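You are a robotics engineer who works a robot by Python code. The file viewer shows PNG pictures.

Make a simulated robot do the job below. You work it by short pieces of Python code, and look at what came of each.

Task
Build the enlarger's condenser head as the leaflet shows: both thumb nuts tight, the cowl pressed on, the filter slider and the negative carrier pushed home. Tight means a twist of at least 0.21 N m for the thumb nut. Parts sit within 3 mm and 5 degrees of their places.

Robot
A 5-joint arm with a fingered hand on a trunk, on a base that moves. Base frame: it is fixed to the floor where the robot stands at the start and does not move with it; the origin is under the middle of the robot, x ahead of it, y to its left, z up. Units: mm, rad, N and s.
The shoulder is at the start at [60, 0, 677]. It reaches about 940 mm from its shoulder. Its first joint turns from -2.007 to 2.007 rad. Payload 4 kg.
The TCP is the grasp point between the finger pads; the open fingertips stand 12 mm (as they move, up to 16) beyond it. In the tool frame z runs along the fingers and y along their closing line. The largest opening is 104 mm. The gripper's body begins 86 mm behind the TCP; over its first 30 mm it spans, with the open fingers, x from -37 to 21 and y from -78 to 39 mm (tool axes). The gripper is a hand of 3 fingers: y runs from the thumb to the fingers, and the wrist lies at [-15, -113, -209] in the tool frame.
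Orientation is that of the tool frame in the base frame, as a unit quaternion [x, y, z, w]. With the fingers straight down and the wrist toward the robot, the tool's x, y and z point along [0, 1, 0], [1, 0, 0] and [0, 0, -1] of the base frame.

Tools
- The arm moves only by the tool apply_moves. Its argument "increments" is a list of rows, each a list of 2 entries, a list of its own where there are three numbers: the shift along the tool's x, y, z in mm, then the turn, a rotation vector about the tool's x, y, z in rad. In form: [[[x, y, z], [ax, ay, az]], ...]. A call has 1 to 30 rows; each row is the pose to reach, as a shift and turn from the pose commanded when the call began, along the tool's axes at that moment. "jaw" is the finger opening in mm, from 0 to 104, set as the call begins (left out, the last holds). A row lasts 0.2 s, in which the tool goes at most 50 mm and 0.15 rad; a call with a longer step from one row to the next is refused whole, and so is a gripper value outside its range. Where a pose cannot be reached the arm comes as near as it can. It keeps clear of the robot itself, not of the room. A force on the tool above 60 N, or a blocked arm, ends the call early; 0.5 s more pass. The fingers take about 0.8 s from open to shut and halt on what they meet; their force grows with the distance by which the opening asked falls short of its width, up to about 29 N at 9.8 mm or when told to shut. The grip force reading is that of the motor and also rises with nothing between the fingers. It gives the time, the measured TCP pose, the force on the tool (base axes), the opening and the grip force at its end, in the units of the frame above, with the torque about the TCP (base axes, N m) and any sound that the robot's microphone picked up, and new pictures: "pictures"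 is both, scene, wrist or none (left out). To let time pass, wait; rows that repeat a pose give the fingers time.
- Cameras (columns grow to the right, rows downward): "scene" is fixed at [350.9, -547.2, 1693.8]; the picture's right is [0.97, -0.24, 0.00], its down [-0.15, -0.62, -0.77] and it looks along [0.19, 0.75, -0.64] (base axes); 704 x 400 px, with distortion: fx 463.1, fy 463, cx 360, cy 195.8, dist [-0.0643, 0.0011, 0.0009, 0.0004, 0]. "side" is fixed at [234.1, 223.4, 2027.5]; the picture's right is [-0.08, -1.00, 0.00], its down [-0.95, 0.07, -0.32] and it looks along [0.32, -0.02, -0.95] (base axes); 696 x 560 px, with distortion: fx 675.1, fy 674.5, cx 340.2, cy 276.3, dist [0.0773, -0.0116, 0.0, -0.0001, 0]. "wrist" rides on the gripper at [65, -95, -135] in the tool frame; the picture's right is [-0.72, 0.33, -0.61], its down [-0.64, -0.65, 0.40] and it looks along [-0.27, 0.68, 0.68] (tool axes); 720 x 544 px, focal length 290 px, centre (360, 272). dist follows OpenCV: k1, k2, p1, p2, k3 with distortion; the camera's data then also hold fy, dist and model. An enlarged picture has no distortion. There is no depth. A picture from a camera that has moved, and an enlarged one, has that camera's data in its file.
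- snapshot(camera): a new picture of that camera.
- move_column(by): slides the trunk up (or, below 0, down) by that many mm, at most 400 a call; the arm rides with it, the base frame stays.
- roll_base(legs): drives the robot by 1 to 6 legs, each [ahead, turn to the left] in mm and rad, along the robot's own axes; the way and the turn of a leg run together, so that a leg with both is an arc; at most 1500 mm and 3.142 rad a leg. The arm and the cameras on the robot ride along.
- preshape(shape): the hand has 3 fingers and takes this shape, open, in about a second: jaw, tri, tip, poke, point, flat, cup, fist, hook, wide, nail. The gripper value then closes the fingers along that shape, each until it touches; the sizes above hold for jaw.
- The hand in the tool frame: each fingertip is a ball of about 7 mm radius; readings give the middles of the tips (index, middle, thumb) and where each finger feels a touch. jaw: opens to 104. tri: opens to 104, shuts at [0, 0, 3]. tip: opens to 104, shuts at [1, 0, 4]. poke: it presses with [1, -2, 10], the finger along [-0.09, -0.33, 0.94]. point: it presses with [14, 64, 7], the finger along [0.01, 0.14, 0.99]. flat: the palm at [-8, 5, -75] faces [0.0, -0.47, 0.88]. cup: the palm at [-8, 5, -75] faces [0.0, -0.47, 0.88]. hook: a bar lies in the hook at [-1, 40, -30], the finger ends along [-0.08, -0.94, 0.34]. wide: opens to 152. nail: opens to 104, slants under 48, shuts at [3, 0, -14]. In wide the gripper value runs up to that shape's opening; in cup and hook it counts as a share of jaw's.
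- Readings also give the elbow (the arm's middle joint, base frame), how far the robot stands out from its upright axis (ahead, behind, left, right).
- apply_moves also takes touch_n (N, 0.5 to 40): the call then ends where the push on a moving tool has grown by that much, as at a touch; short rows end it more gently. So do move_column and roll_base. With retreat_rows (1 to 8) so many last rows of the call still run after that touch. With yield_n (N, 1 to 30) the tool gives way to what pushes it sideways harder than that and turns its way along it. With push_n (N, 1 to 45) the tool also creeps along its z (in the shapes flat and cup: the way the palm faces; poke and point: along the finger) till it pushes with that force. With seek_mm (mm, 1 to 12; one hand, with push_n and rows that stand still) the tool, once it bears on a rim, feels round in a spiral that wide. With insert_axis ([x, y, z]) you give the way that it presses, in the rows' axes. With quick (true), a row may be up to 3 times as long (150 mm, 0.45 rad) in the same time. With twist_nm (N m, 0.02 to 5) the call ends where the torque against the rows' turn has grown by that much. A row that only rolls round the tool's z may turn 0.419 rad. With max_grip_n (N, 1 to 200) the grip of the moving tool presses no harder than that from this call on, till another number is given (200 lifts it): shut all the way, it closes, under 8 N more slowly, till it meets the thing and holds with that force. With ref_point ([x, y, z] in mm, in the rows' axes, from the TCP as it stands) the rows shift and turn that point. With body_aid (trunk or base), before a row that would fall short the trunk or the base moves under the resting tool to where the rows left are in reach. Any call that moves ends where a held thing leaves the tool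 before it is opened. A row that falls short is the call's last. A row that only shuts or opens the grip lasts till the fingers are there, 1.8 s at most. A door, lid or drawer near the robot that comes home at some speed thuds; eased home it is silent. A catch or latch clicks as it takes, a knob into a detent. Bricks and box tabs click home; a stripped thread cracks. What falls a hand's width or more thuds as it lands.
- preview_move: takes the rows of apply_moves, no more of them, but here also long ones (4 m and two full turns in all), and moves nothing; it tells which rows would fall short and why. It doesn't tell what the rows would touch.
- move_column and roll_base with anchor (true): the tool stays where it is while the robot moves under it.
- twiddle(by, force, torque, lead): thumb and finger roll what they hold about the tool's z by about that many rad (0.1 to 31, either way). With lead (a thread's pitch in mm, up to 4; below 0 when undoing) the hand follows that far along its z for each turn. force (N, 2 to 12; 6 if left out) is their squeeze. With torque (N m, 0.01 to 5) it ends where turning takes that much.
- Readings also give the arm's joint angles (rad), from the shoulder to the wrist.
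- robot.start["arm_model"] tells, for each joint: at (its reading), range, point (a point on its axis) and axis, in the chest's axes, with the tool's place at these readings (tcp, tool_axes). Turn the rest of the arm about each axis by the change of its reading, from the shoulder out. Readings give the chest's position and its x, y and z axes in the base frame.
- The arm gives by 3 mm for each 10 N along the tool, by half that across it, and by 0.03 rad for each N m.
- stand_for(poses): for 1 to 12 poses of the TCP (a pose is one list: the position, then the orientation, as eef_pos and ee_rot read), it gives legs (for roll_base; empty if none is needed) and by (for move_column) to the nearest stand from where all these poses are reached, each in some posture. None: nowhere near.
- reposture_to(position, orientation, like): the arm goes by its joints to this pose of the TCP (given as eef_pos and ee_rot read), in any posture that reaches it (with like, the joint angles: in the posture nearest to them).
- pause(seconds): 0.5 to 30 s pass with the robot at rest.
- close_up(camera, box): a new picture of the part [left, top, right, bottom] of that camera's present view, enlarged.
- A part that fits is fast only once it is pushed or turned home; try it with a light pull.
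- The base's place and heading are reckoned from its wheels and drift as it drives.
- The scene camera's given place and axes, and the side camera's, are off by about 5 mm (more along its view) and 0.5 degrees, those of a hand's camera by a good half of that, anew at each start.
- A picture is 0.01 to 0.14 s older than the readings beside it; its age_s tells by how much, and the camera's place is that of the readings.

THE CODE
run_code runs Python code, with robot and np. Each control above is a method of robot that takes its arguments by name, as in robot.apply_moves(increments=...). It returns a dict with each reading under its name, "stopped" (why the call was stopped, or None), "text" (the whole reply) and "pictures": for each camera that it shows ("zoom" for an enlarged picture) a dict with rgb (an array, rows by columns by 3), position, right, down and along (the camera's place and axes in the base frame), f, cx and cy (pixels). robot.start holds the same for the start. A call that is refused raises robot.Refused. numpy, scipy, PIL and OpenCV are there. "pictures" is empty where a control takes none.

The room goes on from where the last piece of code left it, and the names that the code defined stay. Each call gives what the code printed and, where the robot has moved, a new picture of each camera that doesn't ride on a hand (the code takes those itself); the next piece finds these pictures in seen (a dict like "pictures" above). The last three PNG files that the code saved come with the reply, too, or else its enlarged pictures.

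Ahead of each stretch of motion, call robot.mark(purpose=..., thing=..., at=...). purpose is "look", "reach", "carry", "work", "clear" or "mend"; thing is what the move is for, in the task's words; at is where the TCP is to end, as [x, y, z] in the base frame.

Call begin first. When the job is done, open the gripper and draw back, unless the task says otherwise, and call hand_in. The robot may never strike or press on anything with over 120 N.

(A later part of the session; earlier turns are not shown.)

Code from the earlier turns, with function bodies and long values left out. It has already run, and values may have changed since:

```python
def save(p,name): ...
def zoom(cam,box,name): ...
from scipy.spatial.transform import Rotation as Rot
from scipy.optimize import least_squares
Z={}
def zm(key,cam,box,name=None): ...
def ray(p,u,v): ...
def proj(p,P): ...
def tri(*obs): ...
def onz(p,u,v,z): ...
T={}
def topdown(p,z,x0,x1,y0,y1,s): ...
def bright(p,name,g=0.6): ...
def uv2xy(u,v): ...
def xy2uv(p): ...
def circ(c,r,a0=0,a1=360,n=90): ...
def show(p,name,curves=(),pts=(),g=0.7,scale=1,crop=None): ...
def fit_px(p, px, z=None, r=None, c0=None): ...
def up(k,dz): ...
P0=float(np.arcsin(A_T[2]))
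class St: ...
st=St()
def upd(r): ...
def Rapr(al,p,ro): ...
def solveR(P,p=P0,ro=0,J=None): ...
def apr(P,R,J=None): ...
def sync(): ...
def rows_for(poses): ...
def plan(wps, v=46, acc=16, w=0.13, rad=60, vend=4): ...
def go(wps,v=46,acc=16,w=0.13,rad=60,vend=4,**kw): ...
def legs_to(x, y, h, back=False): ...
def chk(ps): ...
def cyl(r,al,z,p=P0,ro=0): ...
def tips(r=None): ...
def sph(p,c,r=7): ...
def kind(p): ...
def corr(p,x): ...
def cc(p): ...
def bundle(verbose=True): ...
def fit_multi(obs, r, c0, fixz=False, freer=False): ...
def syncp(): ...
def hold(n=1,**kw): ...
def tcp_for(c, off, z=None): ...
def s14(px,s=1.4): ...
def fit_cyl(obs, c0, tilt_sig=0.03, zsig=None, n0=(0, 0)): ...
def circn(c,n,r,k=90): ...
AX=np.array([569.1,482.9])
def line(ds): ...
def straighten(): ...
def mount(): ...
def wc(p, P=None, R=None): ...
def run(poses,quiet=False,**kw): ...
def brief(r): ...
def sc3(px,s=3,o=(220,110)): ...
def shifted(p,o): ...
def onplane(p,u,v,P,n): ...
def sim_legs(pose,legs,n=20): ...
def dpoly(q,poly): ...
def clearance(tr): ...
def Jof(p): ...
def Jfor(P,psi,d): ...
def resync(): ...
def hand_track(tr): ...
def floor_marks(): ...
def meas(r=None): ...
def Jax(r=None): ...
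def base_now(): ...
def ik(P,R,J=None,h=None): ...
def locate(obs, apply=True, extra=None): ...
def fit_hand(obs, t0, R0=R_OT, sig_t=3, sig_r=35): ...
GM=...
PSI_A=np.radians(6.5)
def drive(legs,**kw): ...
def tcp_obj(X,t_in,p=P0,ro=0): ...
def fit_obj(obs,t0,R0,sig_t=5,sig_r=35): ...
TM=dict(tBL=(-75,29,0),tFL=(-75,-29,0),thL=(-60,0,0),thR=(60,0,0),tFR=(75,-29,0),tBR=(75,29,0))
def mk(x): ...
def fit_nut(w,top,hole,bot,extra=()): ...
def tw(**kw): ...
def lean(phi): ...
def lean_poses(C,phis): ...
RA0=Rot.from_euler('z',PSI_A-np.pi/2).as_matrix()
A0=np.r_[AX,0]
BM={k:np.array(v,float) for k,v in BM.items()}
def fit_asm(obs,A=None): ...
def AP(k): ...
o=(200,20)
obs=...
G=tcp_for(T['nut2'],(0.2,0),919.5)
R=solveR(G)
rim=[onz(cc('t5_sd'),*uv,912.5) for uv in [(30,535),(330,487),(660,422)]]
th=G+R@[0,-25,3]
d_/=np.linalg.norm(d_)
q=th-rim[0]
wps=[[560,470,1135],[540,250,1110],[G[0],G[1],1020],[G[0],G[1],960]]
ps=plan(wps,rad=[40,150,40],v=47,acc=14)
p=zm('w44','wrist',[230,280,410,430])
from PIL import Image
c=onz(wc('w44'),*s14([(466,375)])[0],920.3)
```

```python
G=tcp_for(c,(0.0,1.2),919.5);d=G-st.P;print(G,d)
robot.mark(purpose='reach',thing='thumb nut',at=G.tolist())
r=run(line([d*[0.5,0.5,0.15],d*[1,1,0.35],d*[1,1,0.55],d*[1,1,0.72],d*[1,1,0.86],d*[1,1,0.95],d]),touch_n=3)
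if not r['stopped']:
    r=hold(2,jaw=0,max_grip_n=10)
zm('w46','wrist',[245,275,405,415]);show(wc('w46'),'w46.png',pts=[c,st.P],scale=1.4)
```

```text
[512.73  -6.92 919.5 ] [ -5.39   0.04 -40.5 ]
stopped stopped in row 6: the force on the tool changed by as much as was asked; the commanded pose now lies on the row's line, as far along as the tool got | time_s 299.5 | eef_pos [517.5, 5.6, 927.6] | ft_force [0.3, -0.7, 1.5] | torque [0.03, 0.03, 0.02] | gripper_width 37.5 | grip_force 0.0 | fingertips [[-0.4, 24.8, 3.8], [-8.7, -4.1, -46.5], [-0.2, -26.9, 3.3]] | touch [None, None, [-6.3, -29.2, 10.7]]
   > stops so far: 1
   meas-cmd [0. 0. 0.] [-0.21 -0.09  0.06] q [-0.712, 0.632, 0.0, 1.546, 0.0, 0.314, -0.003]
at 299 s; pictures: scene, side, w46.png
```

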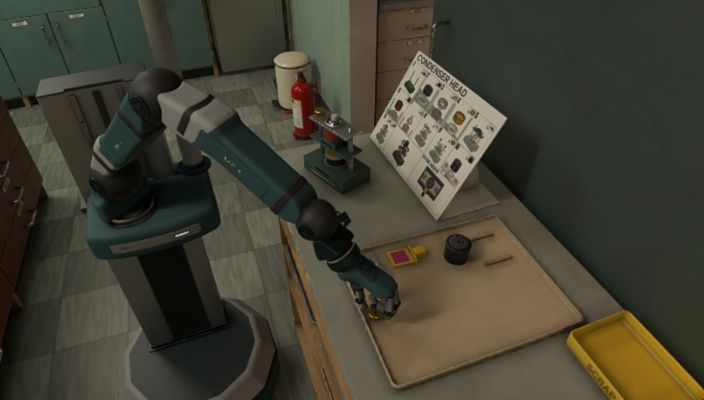

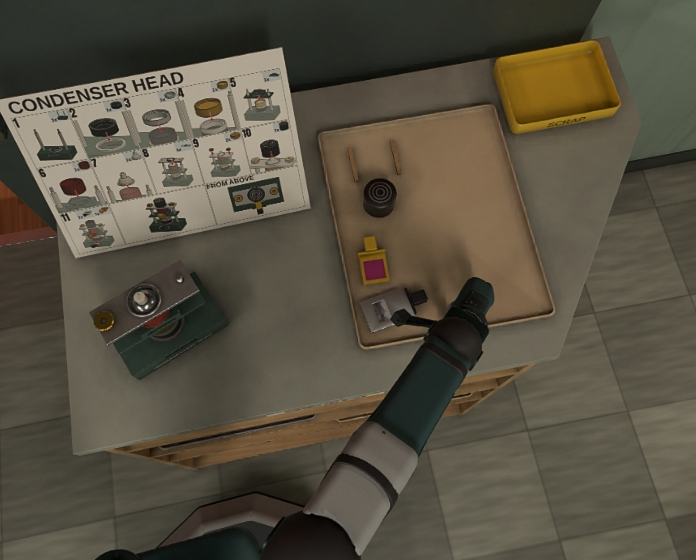

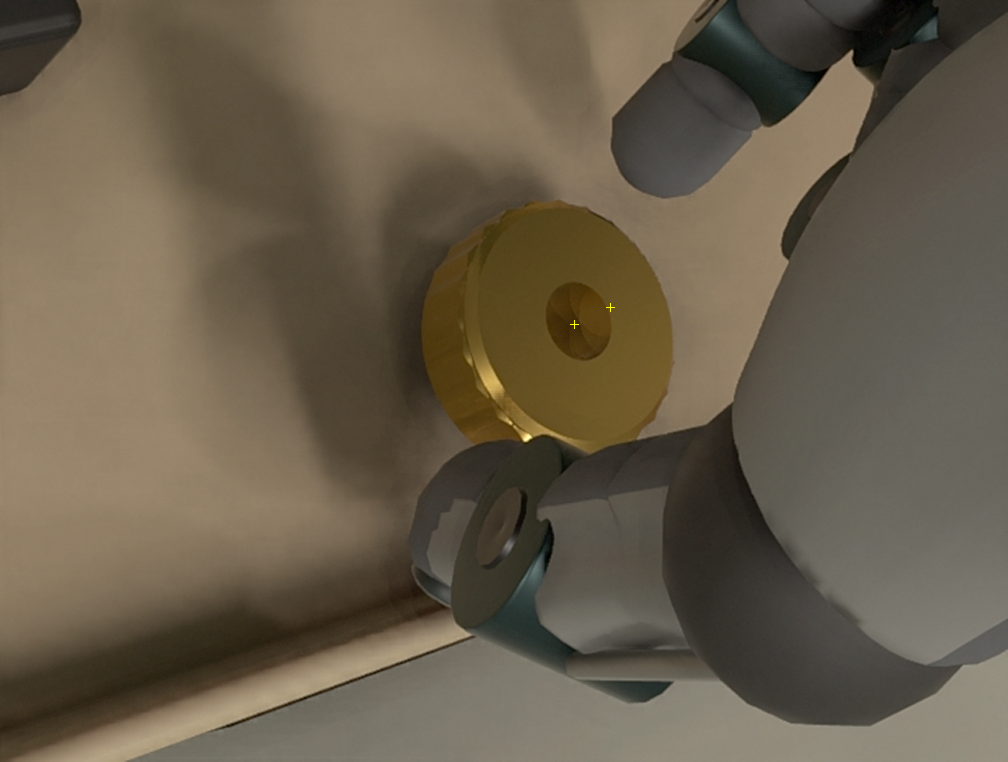

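```python
c=onz(wc('w46'),*s14([(578,321)])[0],920.3);print(c,st.R.T@(c-st.P))
G=tcp_for(c,(-0.3,-0.4),920.0);d=G-st.P;print(G,d,st.R.T@d)
robot.mark(purpose='reach',thing='thumb nut',at=G.tolist())
r=run(line([d*[1,1,-0.05],d*[1,1,0.1],d*[1,1,0.4],d*[1,1,0.7],d]),touch_n=3,jaw=32)
zm('w47','wrist',[245,275,405,415]);show(wc('w47'),'w47.png',pts=[c,st.P],scale=1.4)
```

```text
[513.9   -8.34 920.3 ] [-0.49  0.87  7.3 ]
[514.39  -8.37 920.  ] [ 0.85 -0.97 -7.6 ] [-0.19  1.27  7.6 ]
time_s 301.0 | eef_pos [519.3, 4.6, 920.0] | ft_force [1.3, 0.1, 0.0] | torque [-0.01, -0.03, 0.01] | gripper_width 30.9 | grip_force 0.0 | fingertips [[-0.9, 23.4, 4.5], [-8.7, -4.1, -46.5], [1.0, -22.8, 2.6]] | touch [None, None, [-5.3, -30.1, 4.9]]
   > stops so far: 1
   meas-cmd [ 0.93 -0.07 -0.  ] [-0.22 -0.09  0.08] q [-0.71, 0.644, 0.0, 1.548, 0.0, 0.3, -0.002]
at 301 s; pictures: scene, side, w47.png
```

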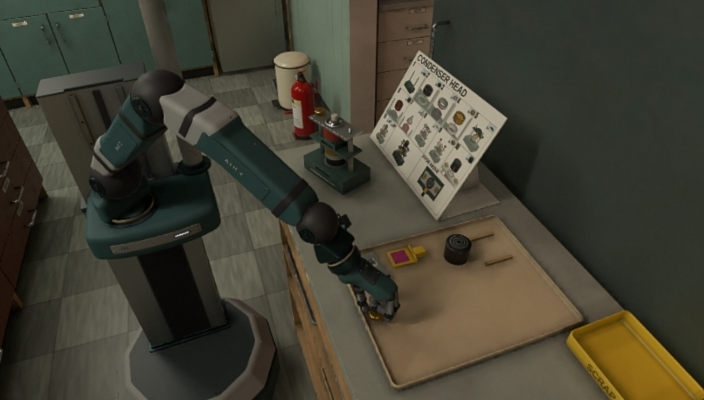

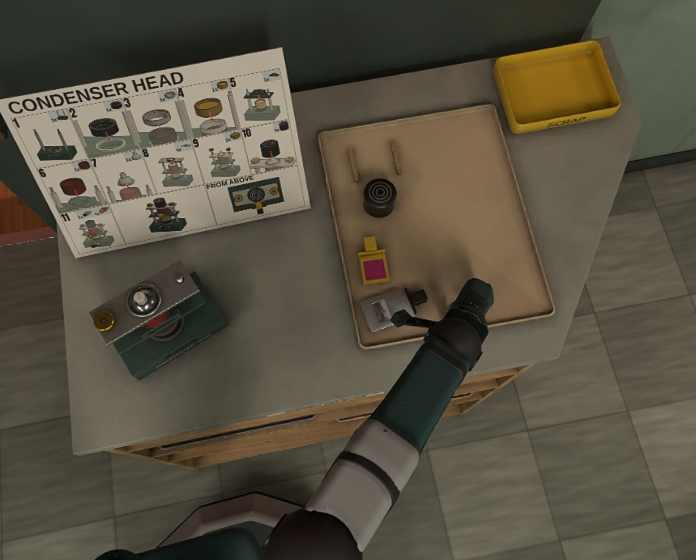

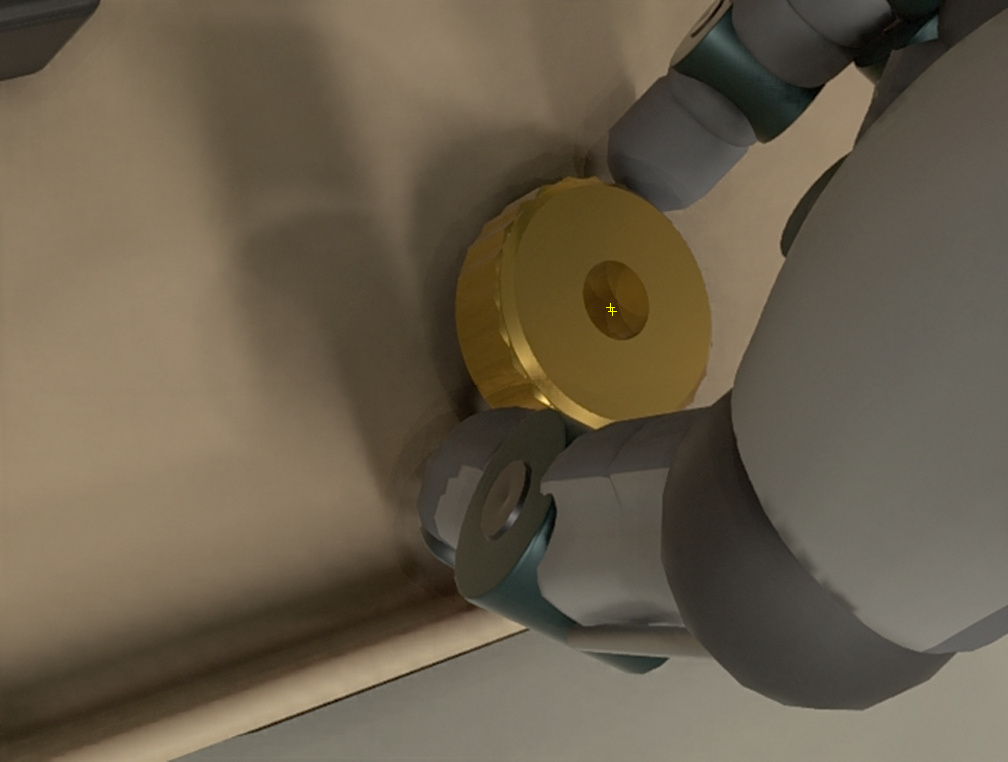

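```python
r=hold(2,jaw=0,max_grip_n=10)
zm('w48','wrist',[245,275,405,415]);show(wc('w48'),'w48.png',pts=[c,st.P],scale=1.4)
print(AP('postR'), Jax(), np.linalg.norm((AP('postR')-Jax())[:2]))
```

```text
time_s 302.3 | eef_pos [519.3, 4.6, 919.6] | ft_force [-0.8, -0.2, -0.5] | mean force [0.01, 0.19, 0.27] | torque [-0.04, 0.03, 0.0] | gripper_width 21.9 | grip_force 10.1 | fingertips [[-0.8, 17.8, 4.2], [-8.5, -3.8, -52.5], [0.2, -19.0, 2.9]] | touch [[-0.2, 13.0, 4.4], None, [0.1, -13.9, 3.0]]
   > stops so far: 1
   meas-cmd [ 0.93 -0.07 -0.4 ] [-0.22 -0.09  0.08] q [-0.71, 0.644, 0.0, 1.548, 0.0, 0.298, -0.003]
[ 567.76  433.11 1079.5 ] [   4.73  405.81 1056.59] 563.6978982911933
at 302 s; pictures: scene, side, w48.png
```

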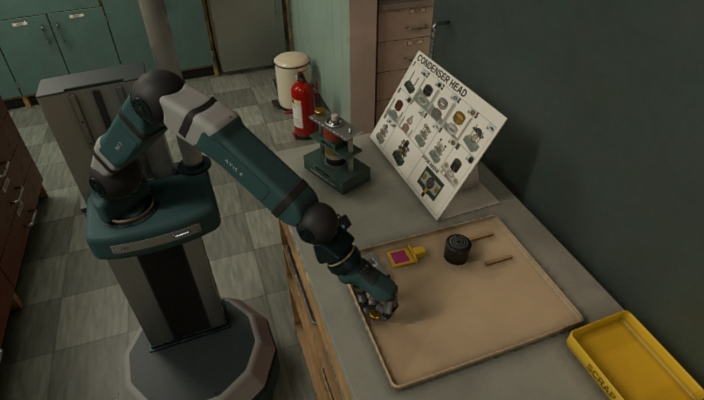

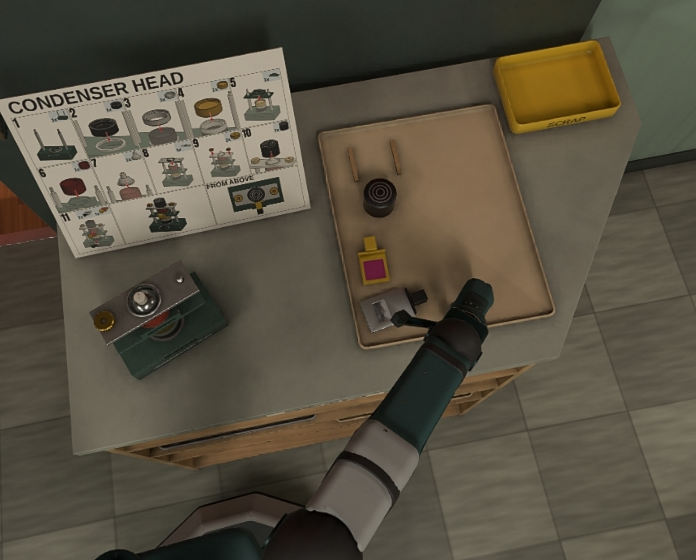

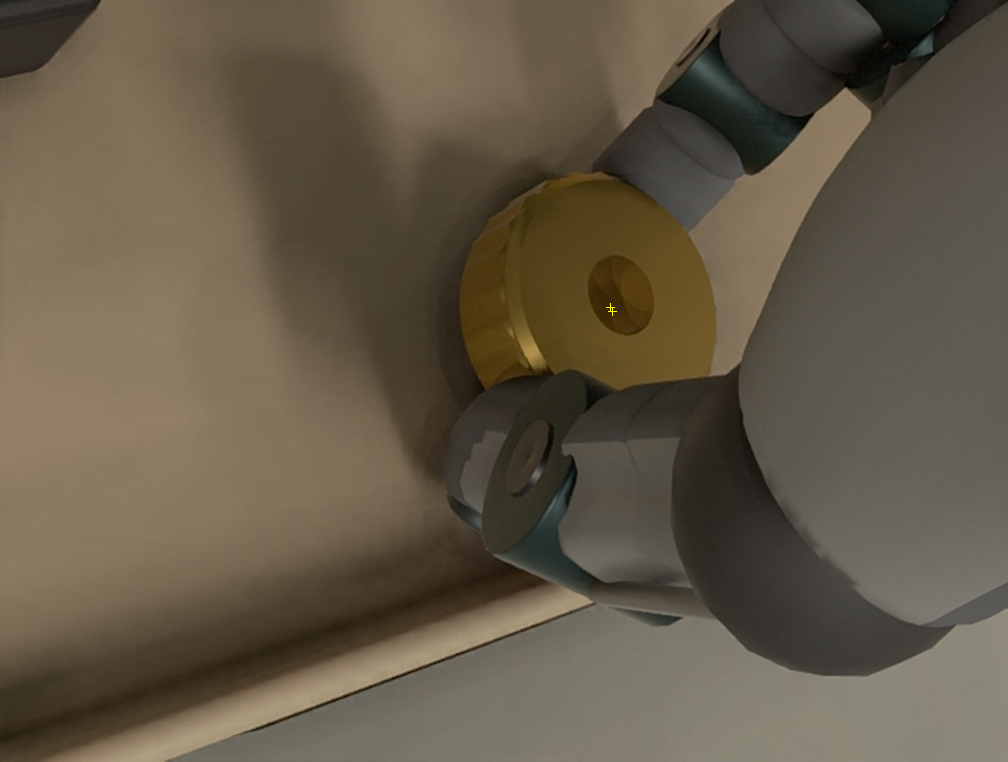

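```python
H=tcp_for(AP('postR'),(-0.3,-0.5),1104.0)
robot.mark(purpose='carry',thing='thumb nut',at=H.tolist())
r=go([list(st.P+[0,0,45])+[P0,0],cyl(610,-24,1080),cyl(570,-6,1122),list(H+[0,0,14])+[P0,0],list(H)+[P0,0]],rad=40)
zm('w49','wrist',[225,255,425,435]);show(wc('w49'),'w49.png',pts=[AP('postR'),st.P,AP('thR')],scale=1.4)
zm('s49','scene',[285,85,415,200]);show(cc(Z['s49']),'s49.png',pts=[AP('postR'),st.P,AP('thR')],scale=1.4)
```

```text
time_s 305.8 | eef_pos [564.2, 445.8, 1104.3] | ft_force [-0.5, 0.7, 0.5] | torque [0.02, 0.01, 0.05] | gripper_width 21.9 | grip_force 9.5 | fingertips [[-0.8, 17.8, 4.2], [-7.7, -3.3, -59.3], [0.2, -19.0, 2.9]] | touch [[-0.4, 13.0, 3.9], None, [-0.1, -12.9, 2.9]]
   > stops so far: 1
   meas-cmd [-0.12 -1.54  0.3 ] [-0.08 -0.08  0.13] q [-1.436, 0.188, 0.0, 1.684, 0.0, 0.621, 0.002]
at 306 s; pictures: scene, side, w49.png, s49.png
```

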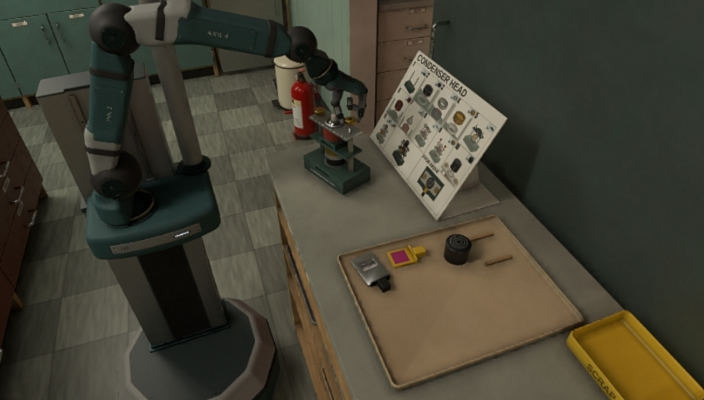

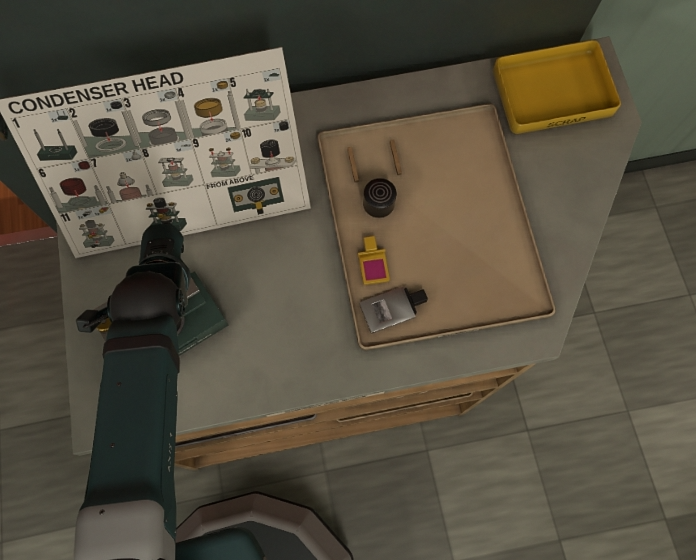

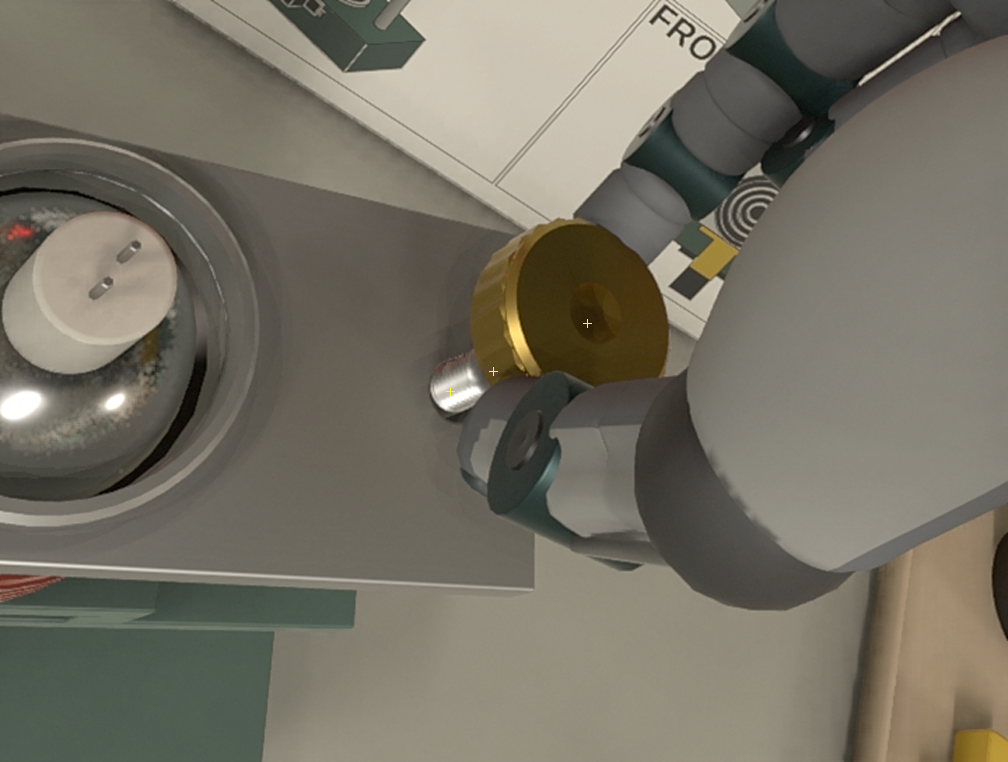

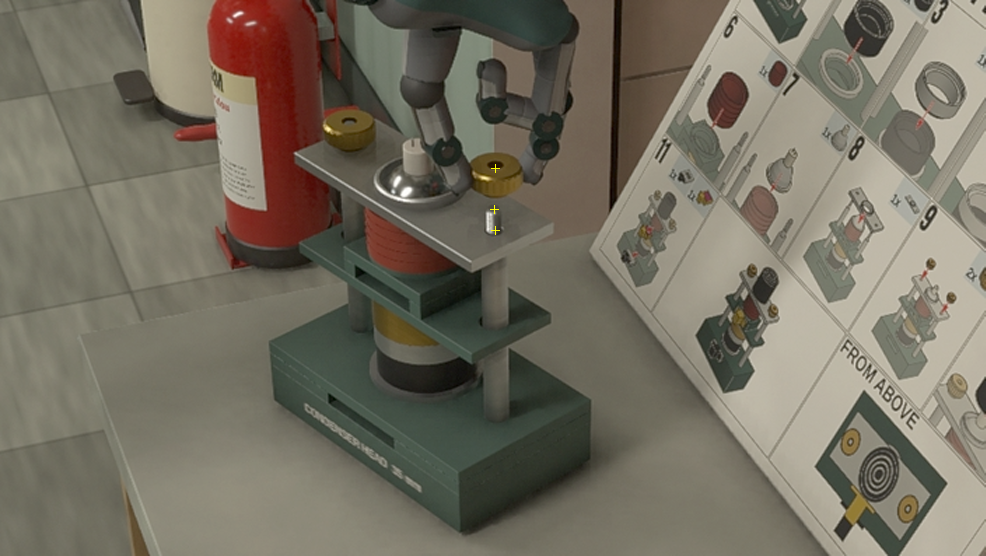

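```python
W=wc('w49');S=cc(Z['s49'])
n,res=tri((W,*s14([(596,312)])[0]),(S,*s14([(495,165)])[0]));print('nut',n,res,st.R.T@(n-st.P))
p,res=tri((W,*s14([(449,395)])[0]),(S,*s14([(494,231)])[0]));print('post foot',p,res,AP('thR'))
print(onz(W,*s14([(449,395)])[0],1066.6), onz(S,*s14([(493,209)])[0],1079.5))
zm('s49b','scene',[335,108,365,138]);show(cc(Z['s49b']),'s49b.png',curves=[circ(n,14),circ(AP('postR'),3),circ(AP('thR'),4.5)],scale=1.4)
show(W,'w49.png',curves=[circ(n,14),circ(n,4.5),circ(AP('postR'),3.5),circ(AP('thR'),4.5)],scale=3,crop=[270,130,520,340])
```

```text
nut [ 568.9  433.7 1105.7] [0.5, 0.5] [ 0.26  0.65 -1.7 ]
post foot [ 567.25  432.84 1066.37] [0.0, 0.0] [ 567.76  433.11 1066.6 ]
[ 567.08  432.93 1066.6 ] [ 567.04  433.4  1079.5 ]
at 306 s; pictures: s49b.png, w49.png
```

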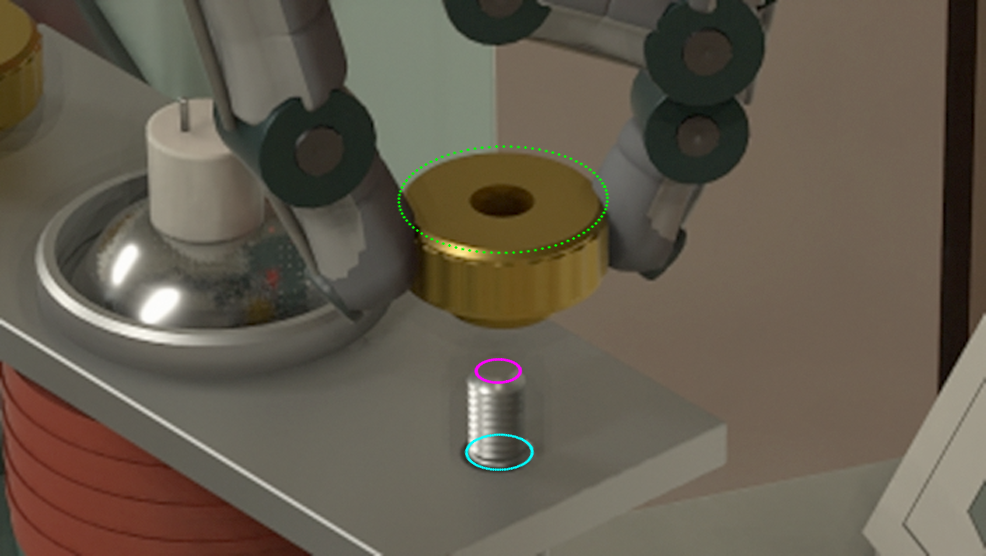

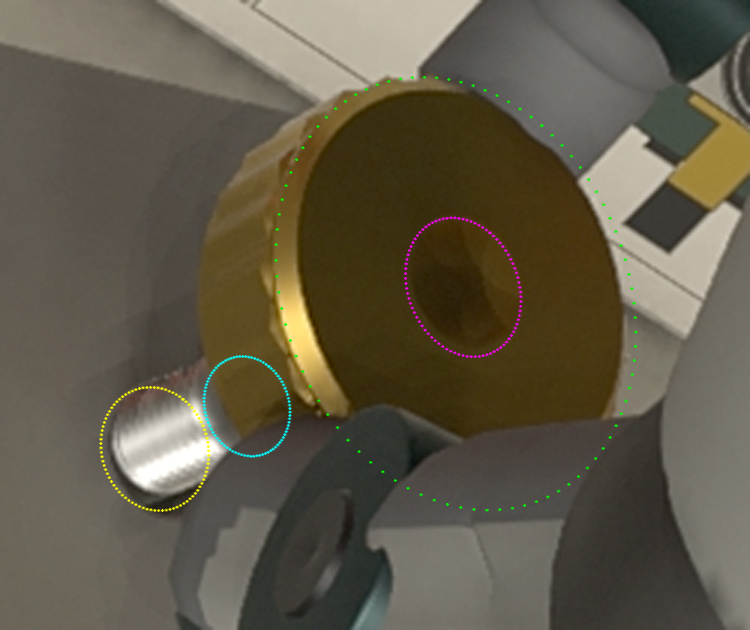

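```python
d=np.array([-1.6,-0.5,-20.0])
robot.mark(purpose='carry',thing='thumb nut',at=(st.P+d).tolist())
r=run(line([d*[0.7,0.7,0.12],d*[1,1,0.3],d*[1,1,0.48],d*[1,1,0.63],d*[1,1,0.76],d*[1,1,0.87],d*[1,1,0.95],d]),touch_n=2.5)
print(st.P)
zm('s50','scene',[335,108,365,138]);show(cc(Z['s50']),'s50.png',curves=[circ(AP('postR'),3),circ(AP('thR'),4.5)],scale=1.4)
zm('w50','wrist',[225,255,425,435]);show(wc('w50'),'w50.png',pts=[AP('postR'),st.P,AP('thR')],scale=1.4)
```

```text
stopped stopped in row 8: the force on the tool changed by as much as was asked; the commanded pose now lies on the row's line, as far along as the tool got | time_s 308.2 | eef_pos [562.4, 446.7, 1085.0] | ft_force [-0.7, -0.5, 0.9] | torque [-0.02, 0.0, 0.01] | gripper_width 21.9 | grip_force 9.9 | fingertips [[-0.8, 17.8, 4.2], [-7.7, -3.3, -59.3], [0.2, -19.0, 2.9]] | touch [[-0.1, 13.5, 4.2], None, [-0.5, -14.2, 3.0]]
   > stops so far: 1
   meas-cmd [0. 0. 0.] [-0.07 -0.08  0.02] q [-1.435, 0.199, 0.0, 1.726, 0.0, 0.571, 0.0]
[ 566.36  432.82 1085.  ]
at 308 s; pictures: scene, side, s50.png, w50.png
```

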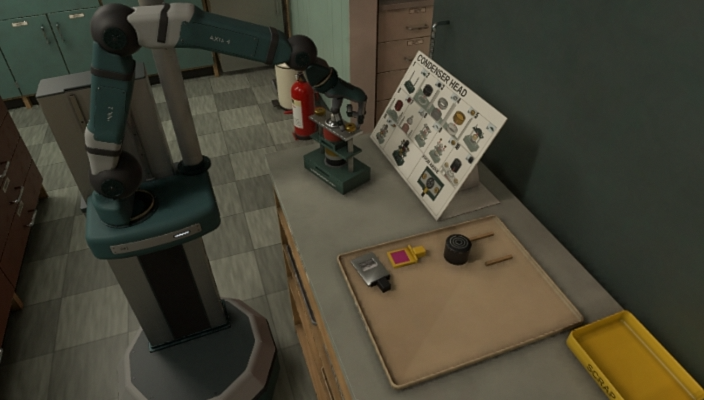

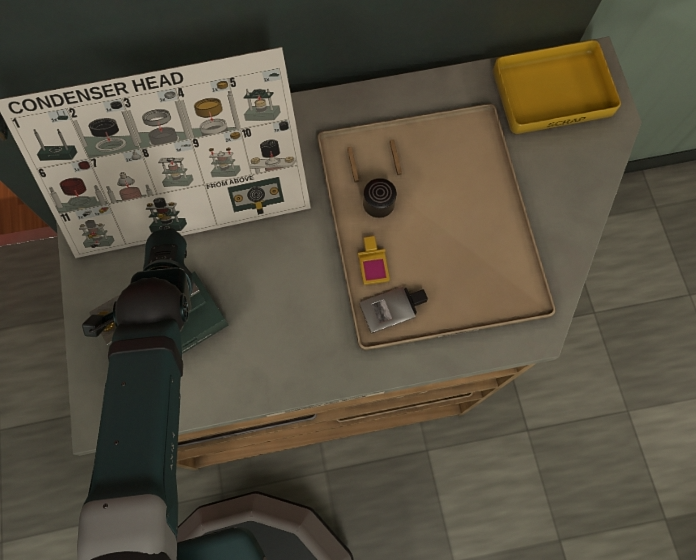

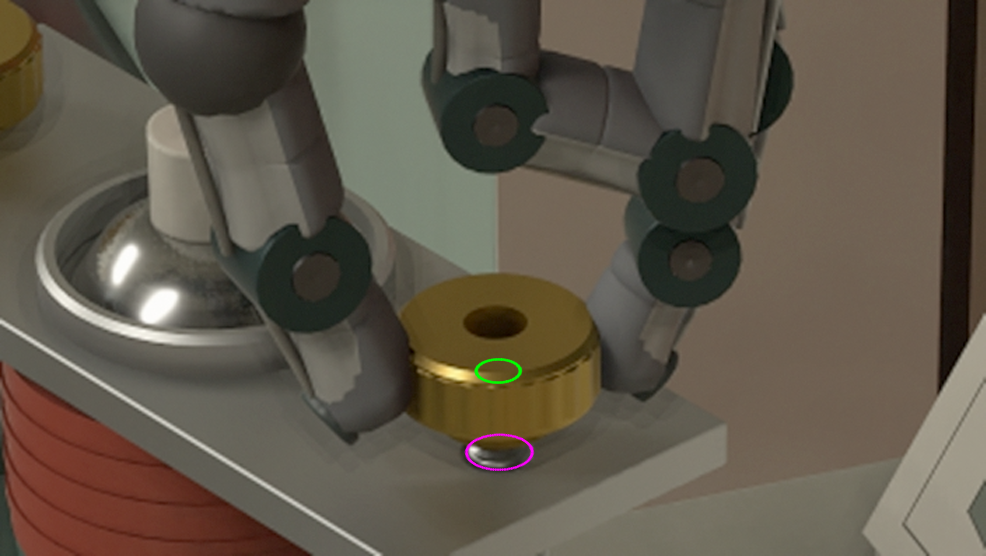

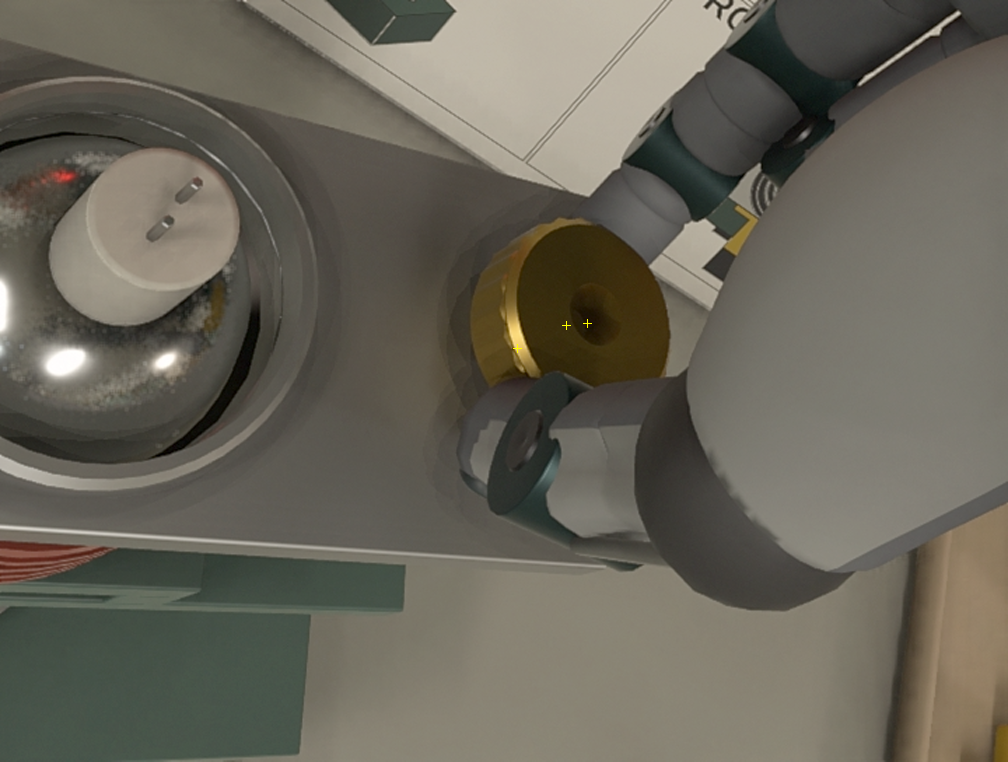

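```python
robot.mark(purpose='work',thing='thumb nut',at=(st.P+[0,0,-5]).tolist())
r=tw(by=24,force=10,lead=1.5)
print(st.P)
zm('s51','scene',[335,108,365,138]);show(cc(Z['s51']),'s51.png',curves=[circ(AP('postR'),3),circ(AP('thR'),4.5)],scale=1.4)
zm('w51','wrist',[225,255,425,435]);show(wc('w51'),'w51.png',pts=[AP('postR'),st.P,AP('thR')],scale=1.4)
```

```text
stopped the wrist has no room to roll | time_s 368.9 | eef_pos [562.6, 446.7, 1078.2] | ft_force [-0.2, 0.3, 5.5] | mean force [0.57, 0.11, 3.7] | torque [0.0, 0.16, -0.05] | gripper_width 22.9 | grip_force 9.7 | fingertips [[0.0, 16.6, 4.0], [-7.7, -3.3, -59.3], [0.1, -20.3, 3.1]] | touch [[1.5, 13.2, 4.8], None, [1.3, -16.6, 5.4]]
   > stops so far: 1
   > fingers rolled: 19.478
   > strokes: 28
   moved [ 0.2 -0.  -6.8] rot [0.01 0.   0.02]
[ 566.36  432.82 1078.2 ]
at 369 s; pictures: scene, side, s51.png, w51.png
```

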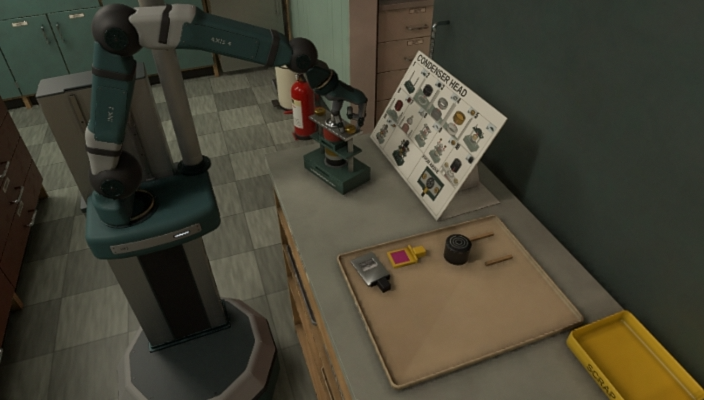

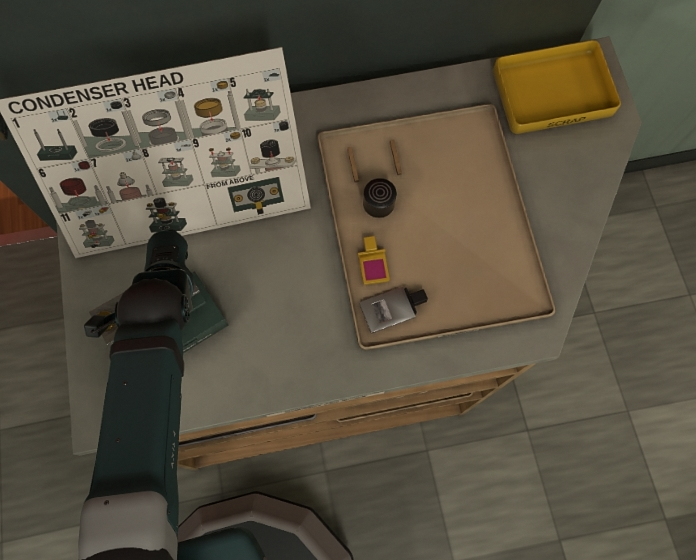

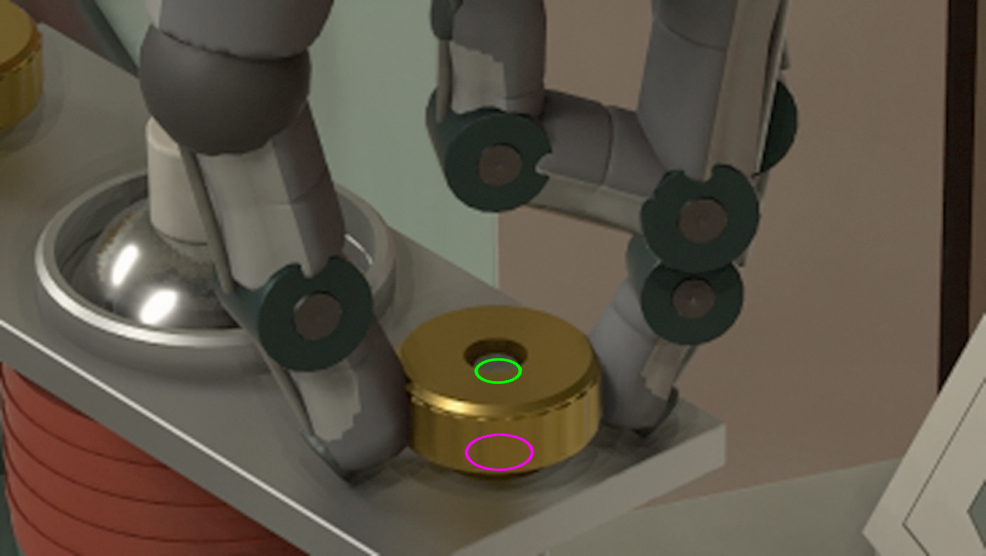

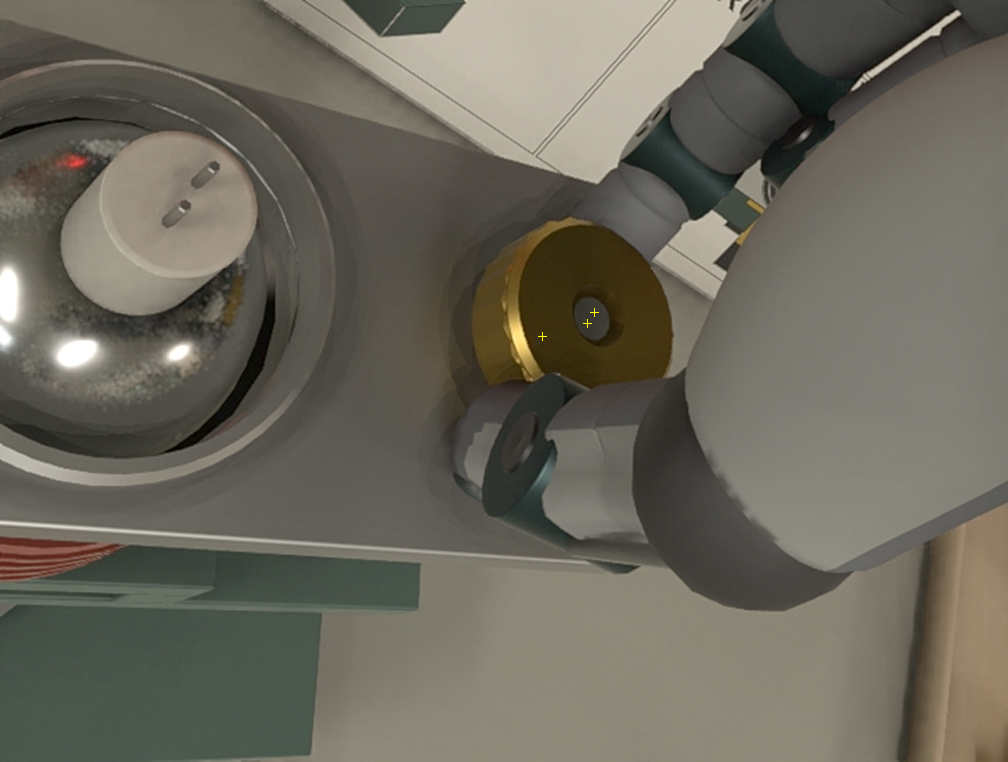

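```python
ft=np.array(st.r['fingertips']);mid=(ft[0]+ft[2])/2
CR=st.P+st.R@mid;CR[2]=1077.4;print(CR,AP('postR'))
PIN=np.array([-2.3,0.0,3.4])
up=np.array([0,0,9.])
ps=[(st.P,st.R)]+[tcp_obj(CR+up*a,PIN*[b,b,1]+np.array([0,-1.85,0])*(1-b),*lean(np.radians(f))) for a,b,f in [(0.3,0,0),(0.8,0.3,-3),(1,0.7,-7.5),(1,1,-11.5),(1,1,-13)]]
chk(ps);print([np.round(p[0],1) for p in ps])
robot.mark(purpose='reach',thing='thumb nut',at=lean_poses(CR,[-13])[0][0].tolist())
r=run(ps,jaw=34)
r=upd(robot.preshape(shape='jaw'));brief(r)
ps=[tcp_obj(CR+up*a,PIN,*lean(np.radians(-13))) for a in [0.95,0.85,0.65,0.35,0.1,0]]
r=run(ps,jaw=34,touch_n=3)
zm('s52','scene',[330,103,370,143]);show(cc(Z['s52']),'s52.png',scale=1.4)
zm('w52','wrist',[225,255,425,435]);show(wc('w52'),'w52.png',pts=[AP('postR'),st.P,AP('thR')],scale=1.4)
```

```text
[ 564.5   432.83 1077.4 ] [ 567.76  433.11 1079.5 ]
n 6 qmin [-1.46  0.18  1.72  0.54 -0.37] qmax [-1.43  0.2   1.75  0.58 -0.  ] True
[array([ 566.4,  432.8, 1078.2]), array([ 566.4,  432.9, 1083.5]), array([ 565.7,  433.8, 1088. ]), array([ 564.6,  434.9, 1089.6]), array([ 563.6,  435.6, 1089.3]), array([ 563.5,  435.7, 1089.2])]
time_s 371.8 | eef_pos [560.8, 448.6, 1090.0] | ft_force [0.1, -0.2, -0.9] | torque [0.02, -0.01, 0.03] | gripper_width 33.4 | grip_force 0.0 | fingertips [[-0.9, 24.0, 4.2], [-8.9, -3.6, -47.0], [0.5, -24.8, 3.7]]
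   > stops so far: 1
   meas-cmd [ 1.29 -0.91  0.8 ] [ 0.04 -0.04 -0.03] q [-1.464, 0.18, 0.0, 1.742, 0.0, 0.539, -0.367]
time_s 372.7 | eef_pos [560.9, 448.7, 1090.0] | ft_force [-0.7, -0.9, 0.2] | torque [0.01, -0.01, -0.01] | gripper_width 97.0 | grip_force 0.0 | fingertips [[5.7, 57.5, 2.6], [-11.3, 56.1, 4.1], [-0.4, -58.1, 2.4]]
   > stops so far: 1
time_s 375.6 | eef_pos [561.0, 449.4, 1081.4] | ft_force [-0.5, 0.4, 0.2] | torque [-0.02, 0.03, 0.0] | gripper_width 35.4 | grip_force 0.0 | fingertips [[6.5, 24.3, 3.6], [-10.8, 24.7, 3.8], [0.2, -24.8, 3.3]]
   > stops so far: 1
   meas-cmd [ 1.5  -0.12  1.2 ] [ 0.15 -0.11 -0.12] q [-1.464, 0.187, 0.0, 1.758, 0.0, 0.517, -0.363]
at 376 s; pictures: scene, side, s52.png, w52.png
```

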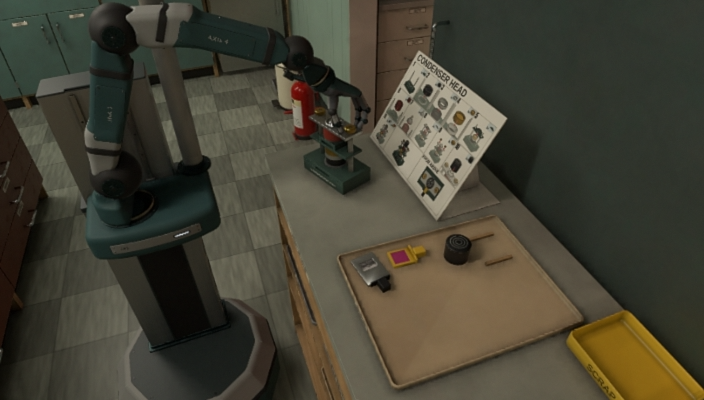

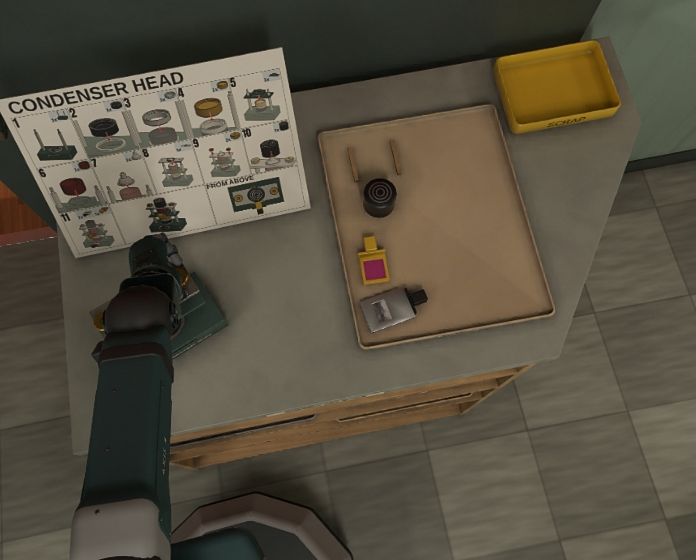

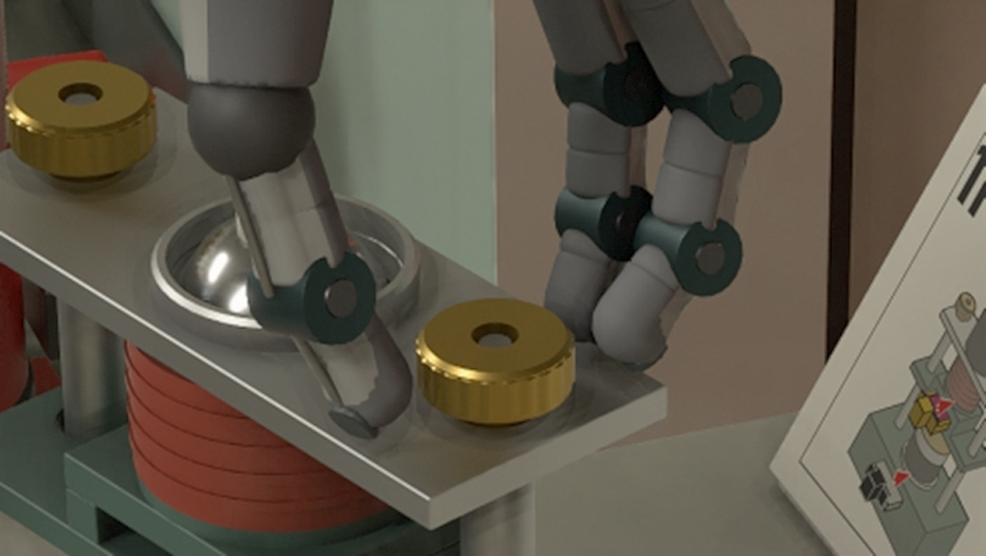

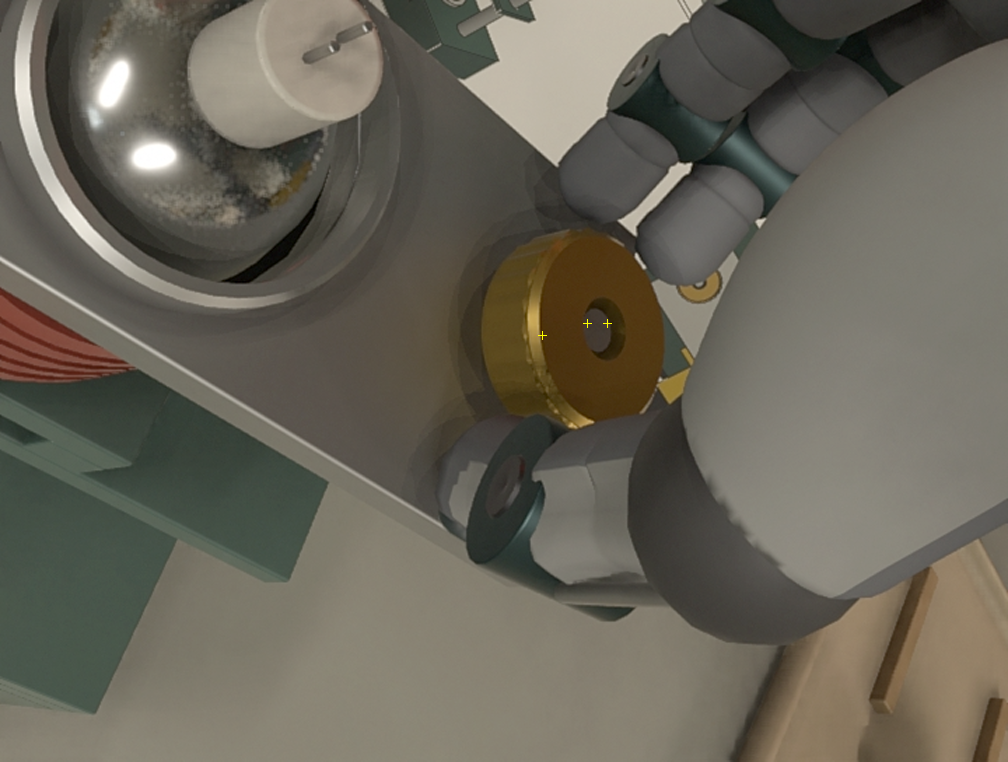

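```python
st.P=st.P+[0,0,1.1]
W=wc('w52');S=cc(Z['s52'])
n,res=tri((W,*s14([(604,328)])[0]),(S,*s14([(496,335)])[0]));print('nut top',n,res,st.R.T@(n-st.P), 'mid',st.R.T@(n-[0,0,4.5]-st.P))
n2=onz(W,*s14([(604,328)])[0],1081.7);print(n2,st.R.T@(n2-[0,0,4.5]-st.P))
print([st.P+st.R@np.array(f) for f in st.r['fingertips']])
show(S,'s52.png',curves=[circ(n,14)]+[sph(S,st.P+st.R@np.array(f),7) for f in st.r['fingertips']],scale=1.4)
show(W,'w52.png',curves=[circ(n,14)]+[sph(W,st.P+st.R@np.array(f),7) for f in st.r['fingertips']],scale=1.4)
```

```text
nut top [ 567.08  433.26 1081.34] [0.7, 0.7] [-3.38  2.57  0.73] mid [-2.37  2.57  5.11]
[ 565.71  433.49 1081.7 ] [-1.79  1.36  4.62]
[array([ 584.56,  448.99, 1076.33]), array([ 590.58,  433.19, 1080.02]), array([ 540.31,  426.86, 1078.04])]
at 376 s; pictures: s52.png, w52.png
```

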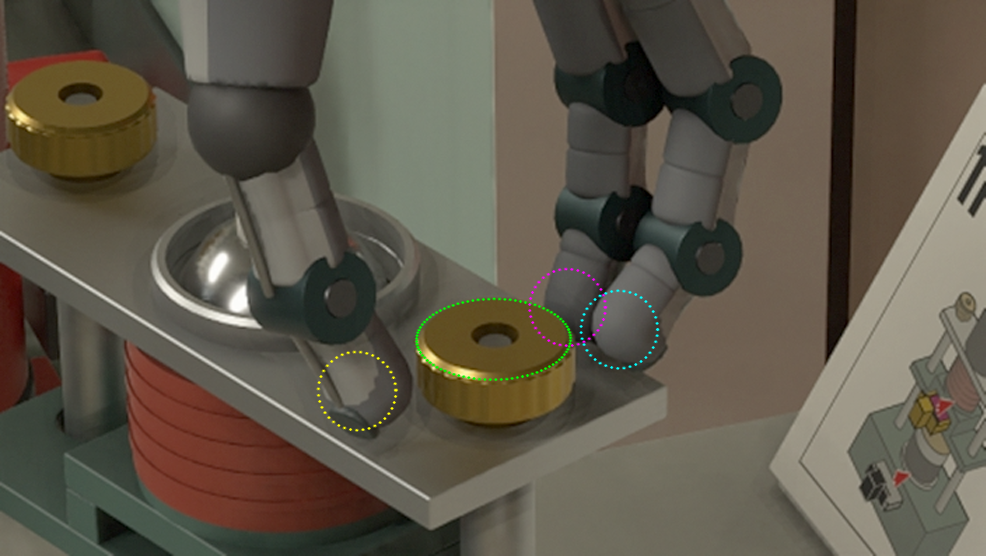

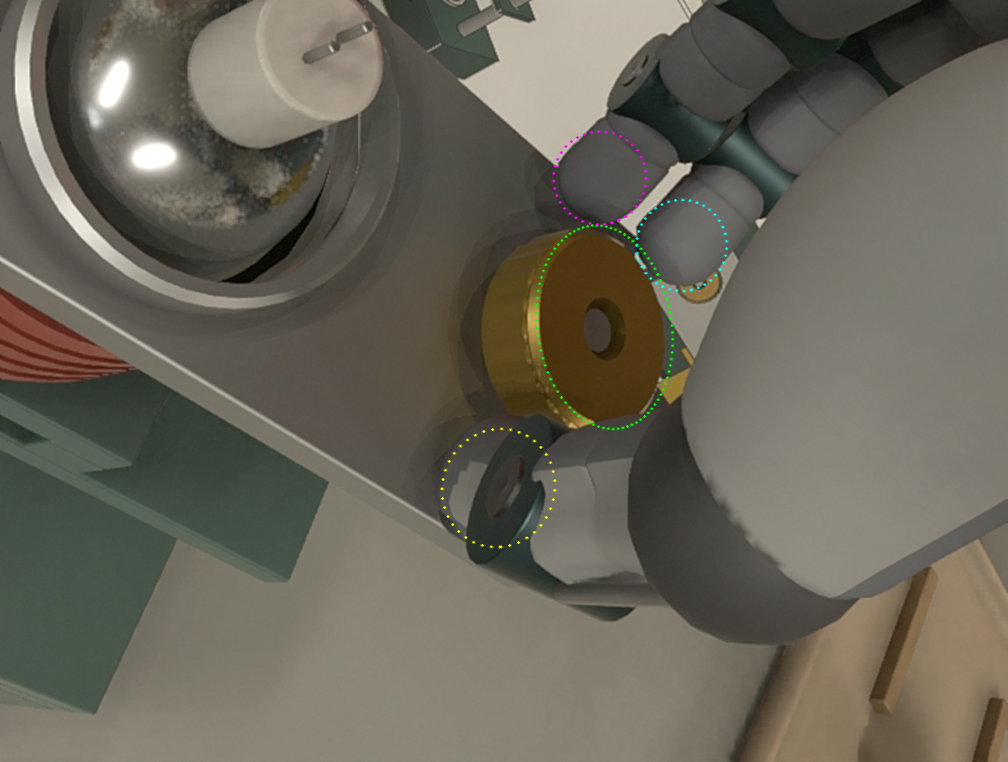

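```python
CR[2]=1076.9
def twist(C,phis,n=3,**kw):
    ps=lean_poses(C,phis); ps+= [ps[-1]]*n
    r=run(ps,quiet=True,**kw); report(r); return r
def report(r):
    Gr=st.G[0];F=Gr@np.array(r.get('mean force') or r['ft_force']);P,R=meas()
    print('stop',r['stopped'],'| F tool',np.round(st.R.T@F,1),'Fw',np.round(F,1),'| tq',r['torque'],'| w',r['gripper_width'],'g',r['grip_force'],'| yaw %.1f'%np.degrees(np.arctan2(R[1,1],R[0,1])),'d',np.round(P-st.P,1))
    print('     tips',r['fingertips'],'touch',r.get('touch'),[l for l in r['text'].split('\n') if 'sound' in l or 'heard' in l])
robot.mark(purpose='work',thing='thumb nut',at=lean_poses(CR,[8])[0][0].tolist())
r=twist(CR,[-13],n=2,jaw=0,max_grip_n=16)
```

```text
stop None | F tool [-0.4  1.2 -3.1] Fw [1.1 0.7 3.1] | tq [0.02, -0.04, 0.0] | w 23.4 g 16.0 | yaw 19.4 d [ 1.6 -0.3  2.2]
     tips [[5.5, 16.7, 3.9], [-11.0, 18.2, 3.6], [0.3, -21.4, 2.5]] touch [[6.7, 16.2, 9.6], [-9.3, 12.6, 3.4], [-1.4, -14.1, 2.8]] []
at 377 s; pictures: scene, side
```

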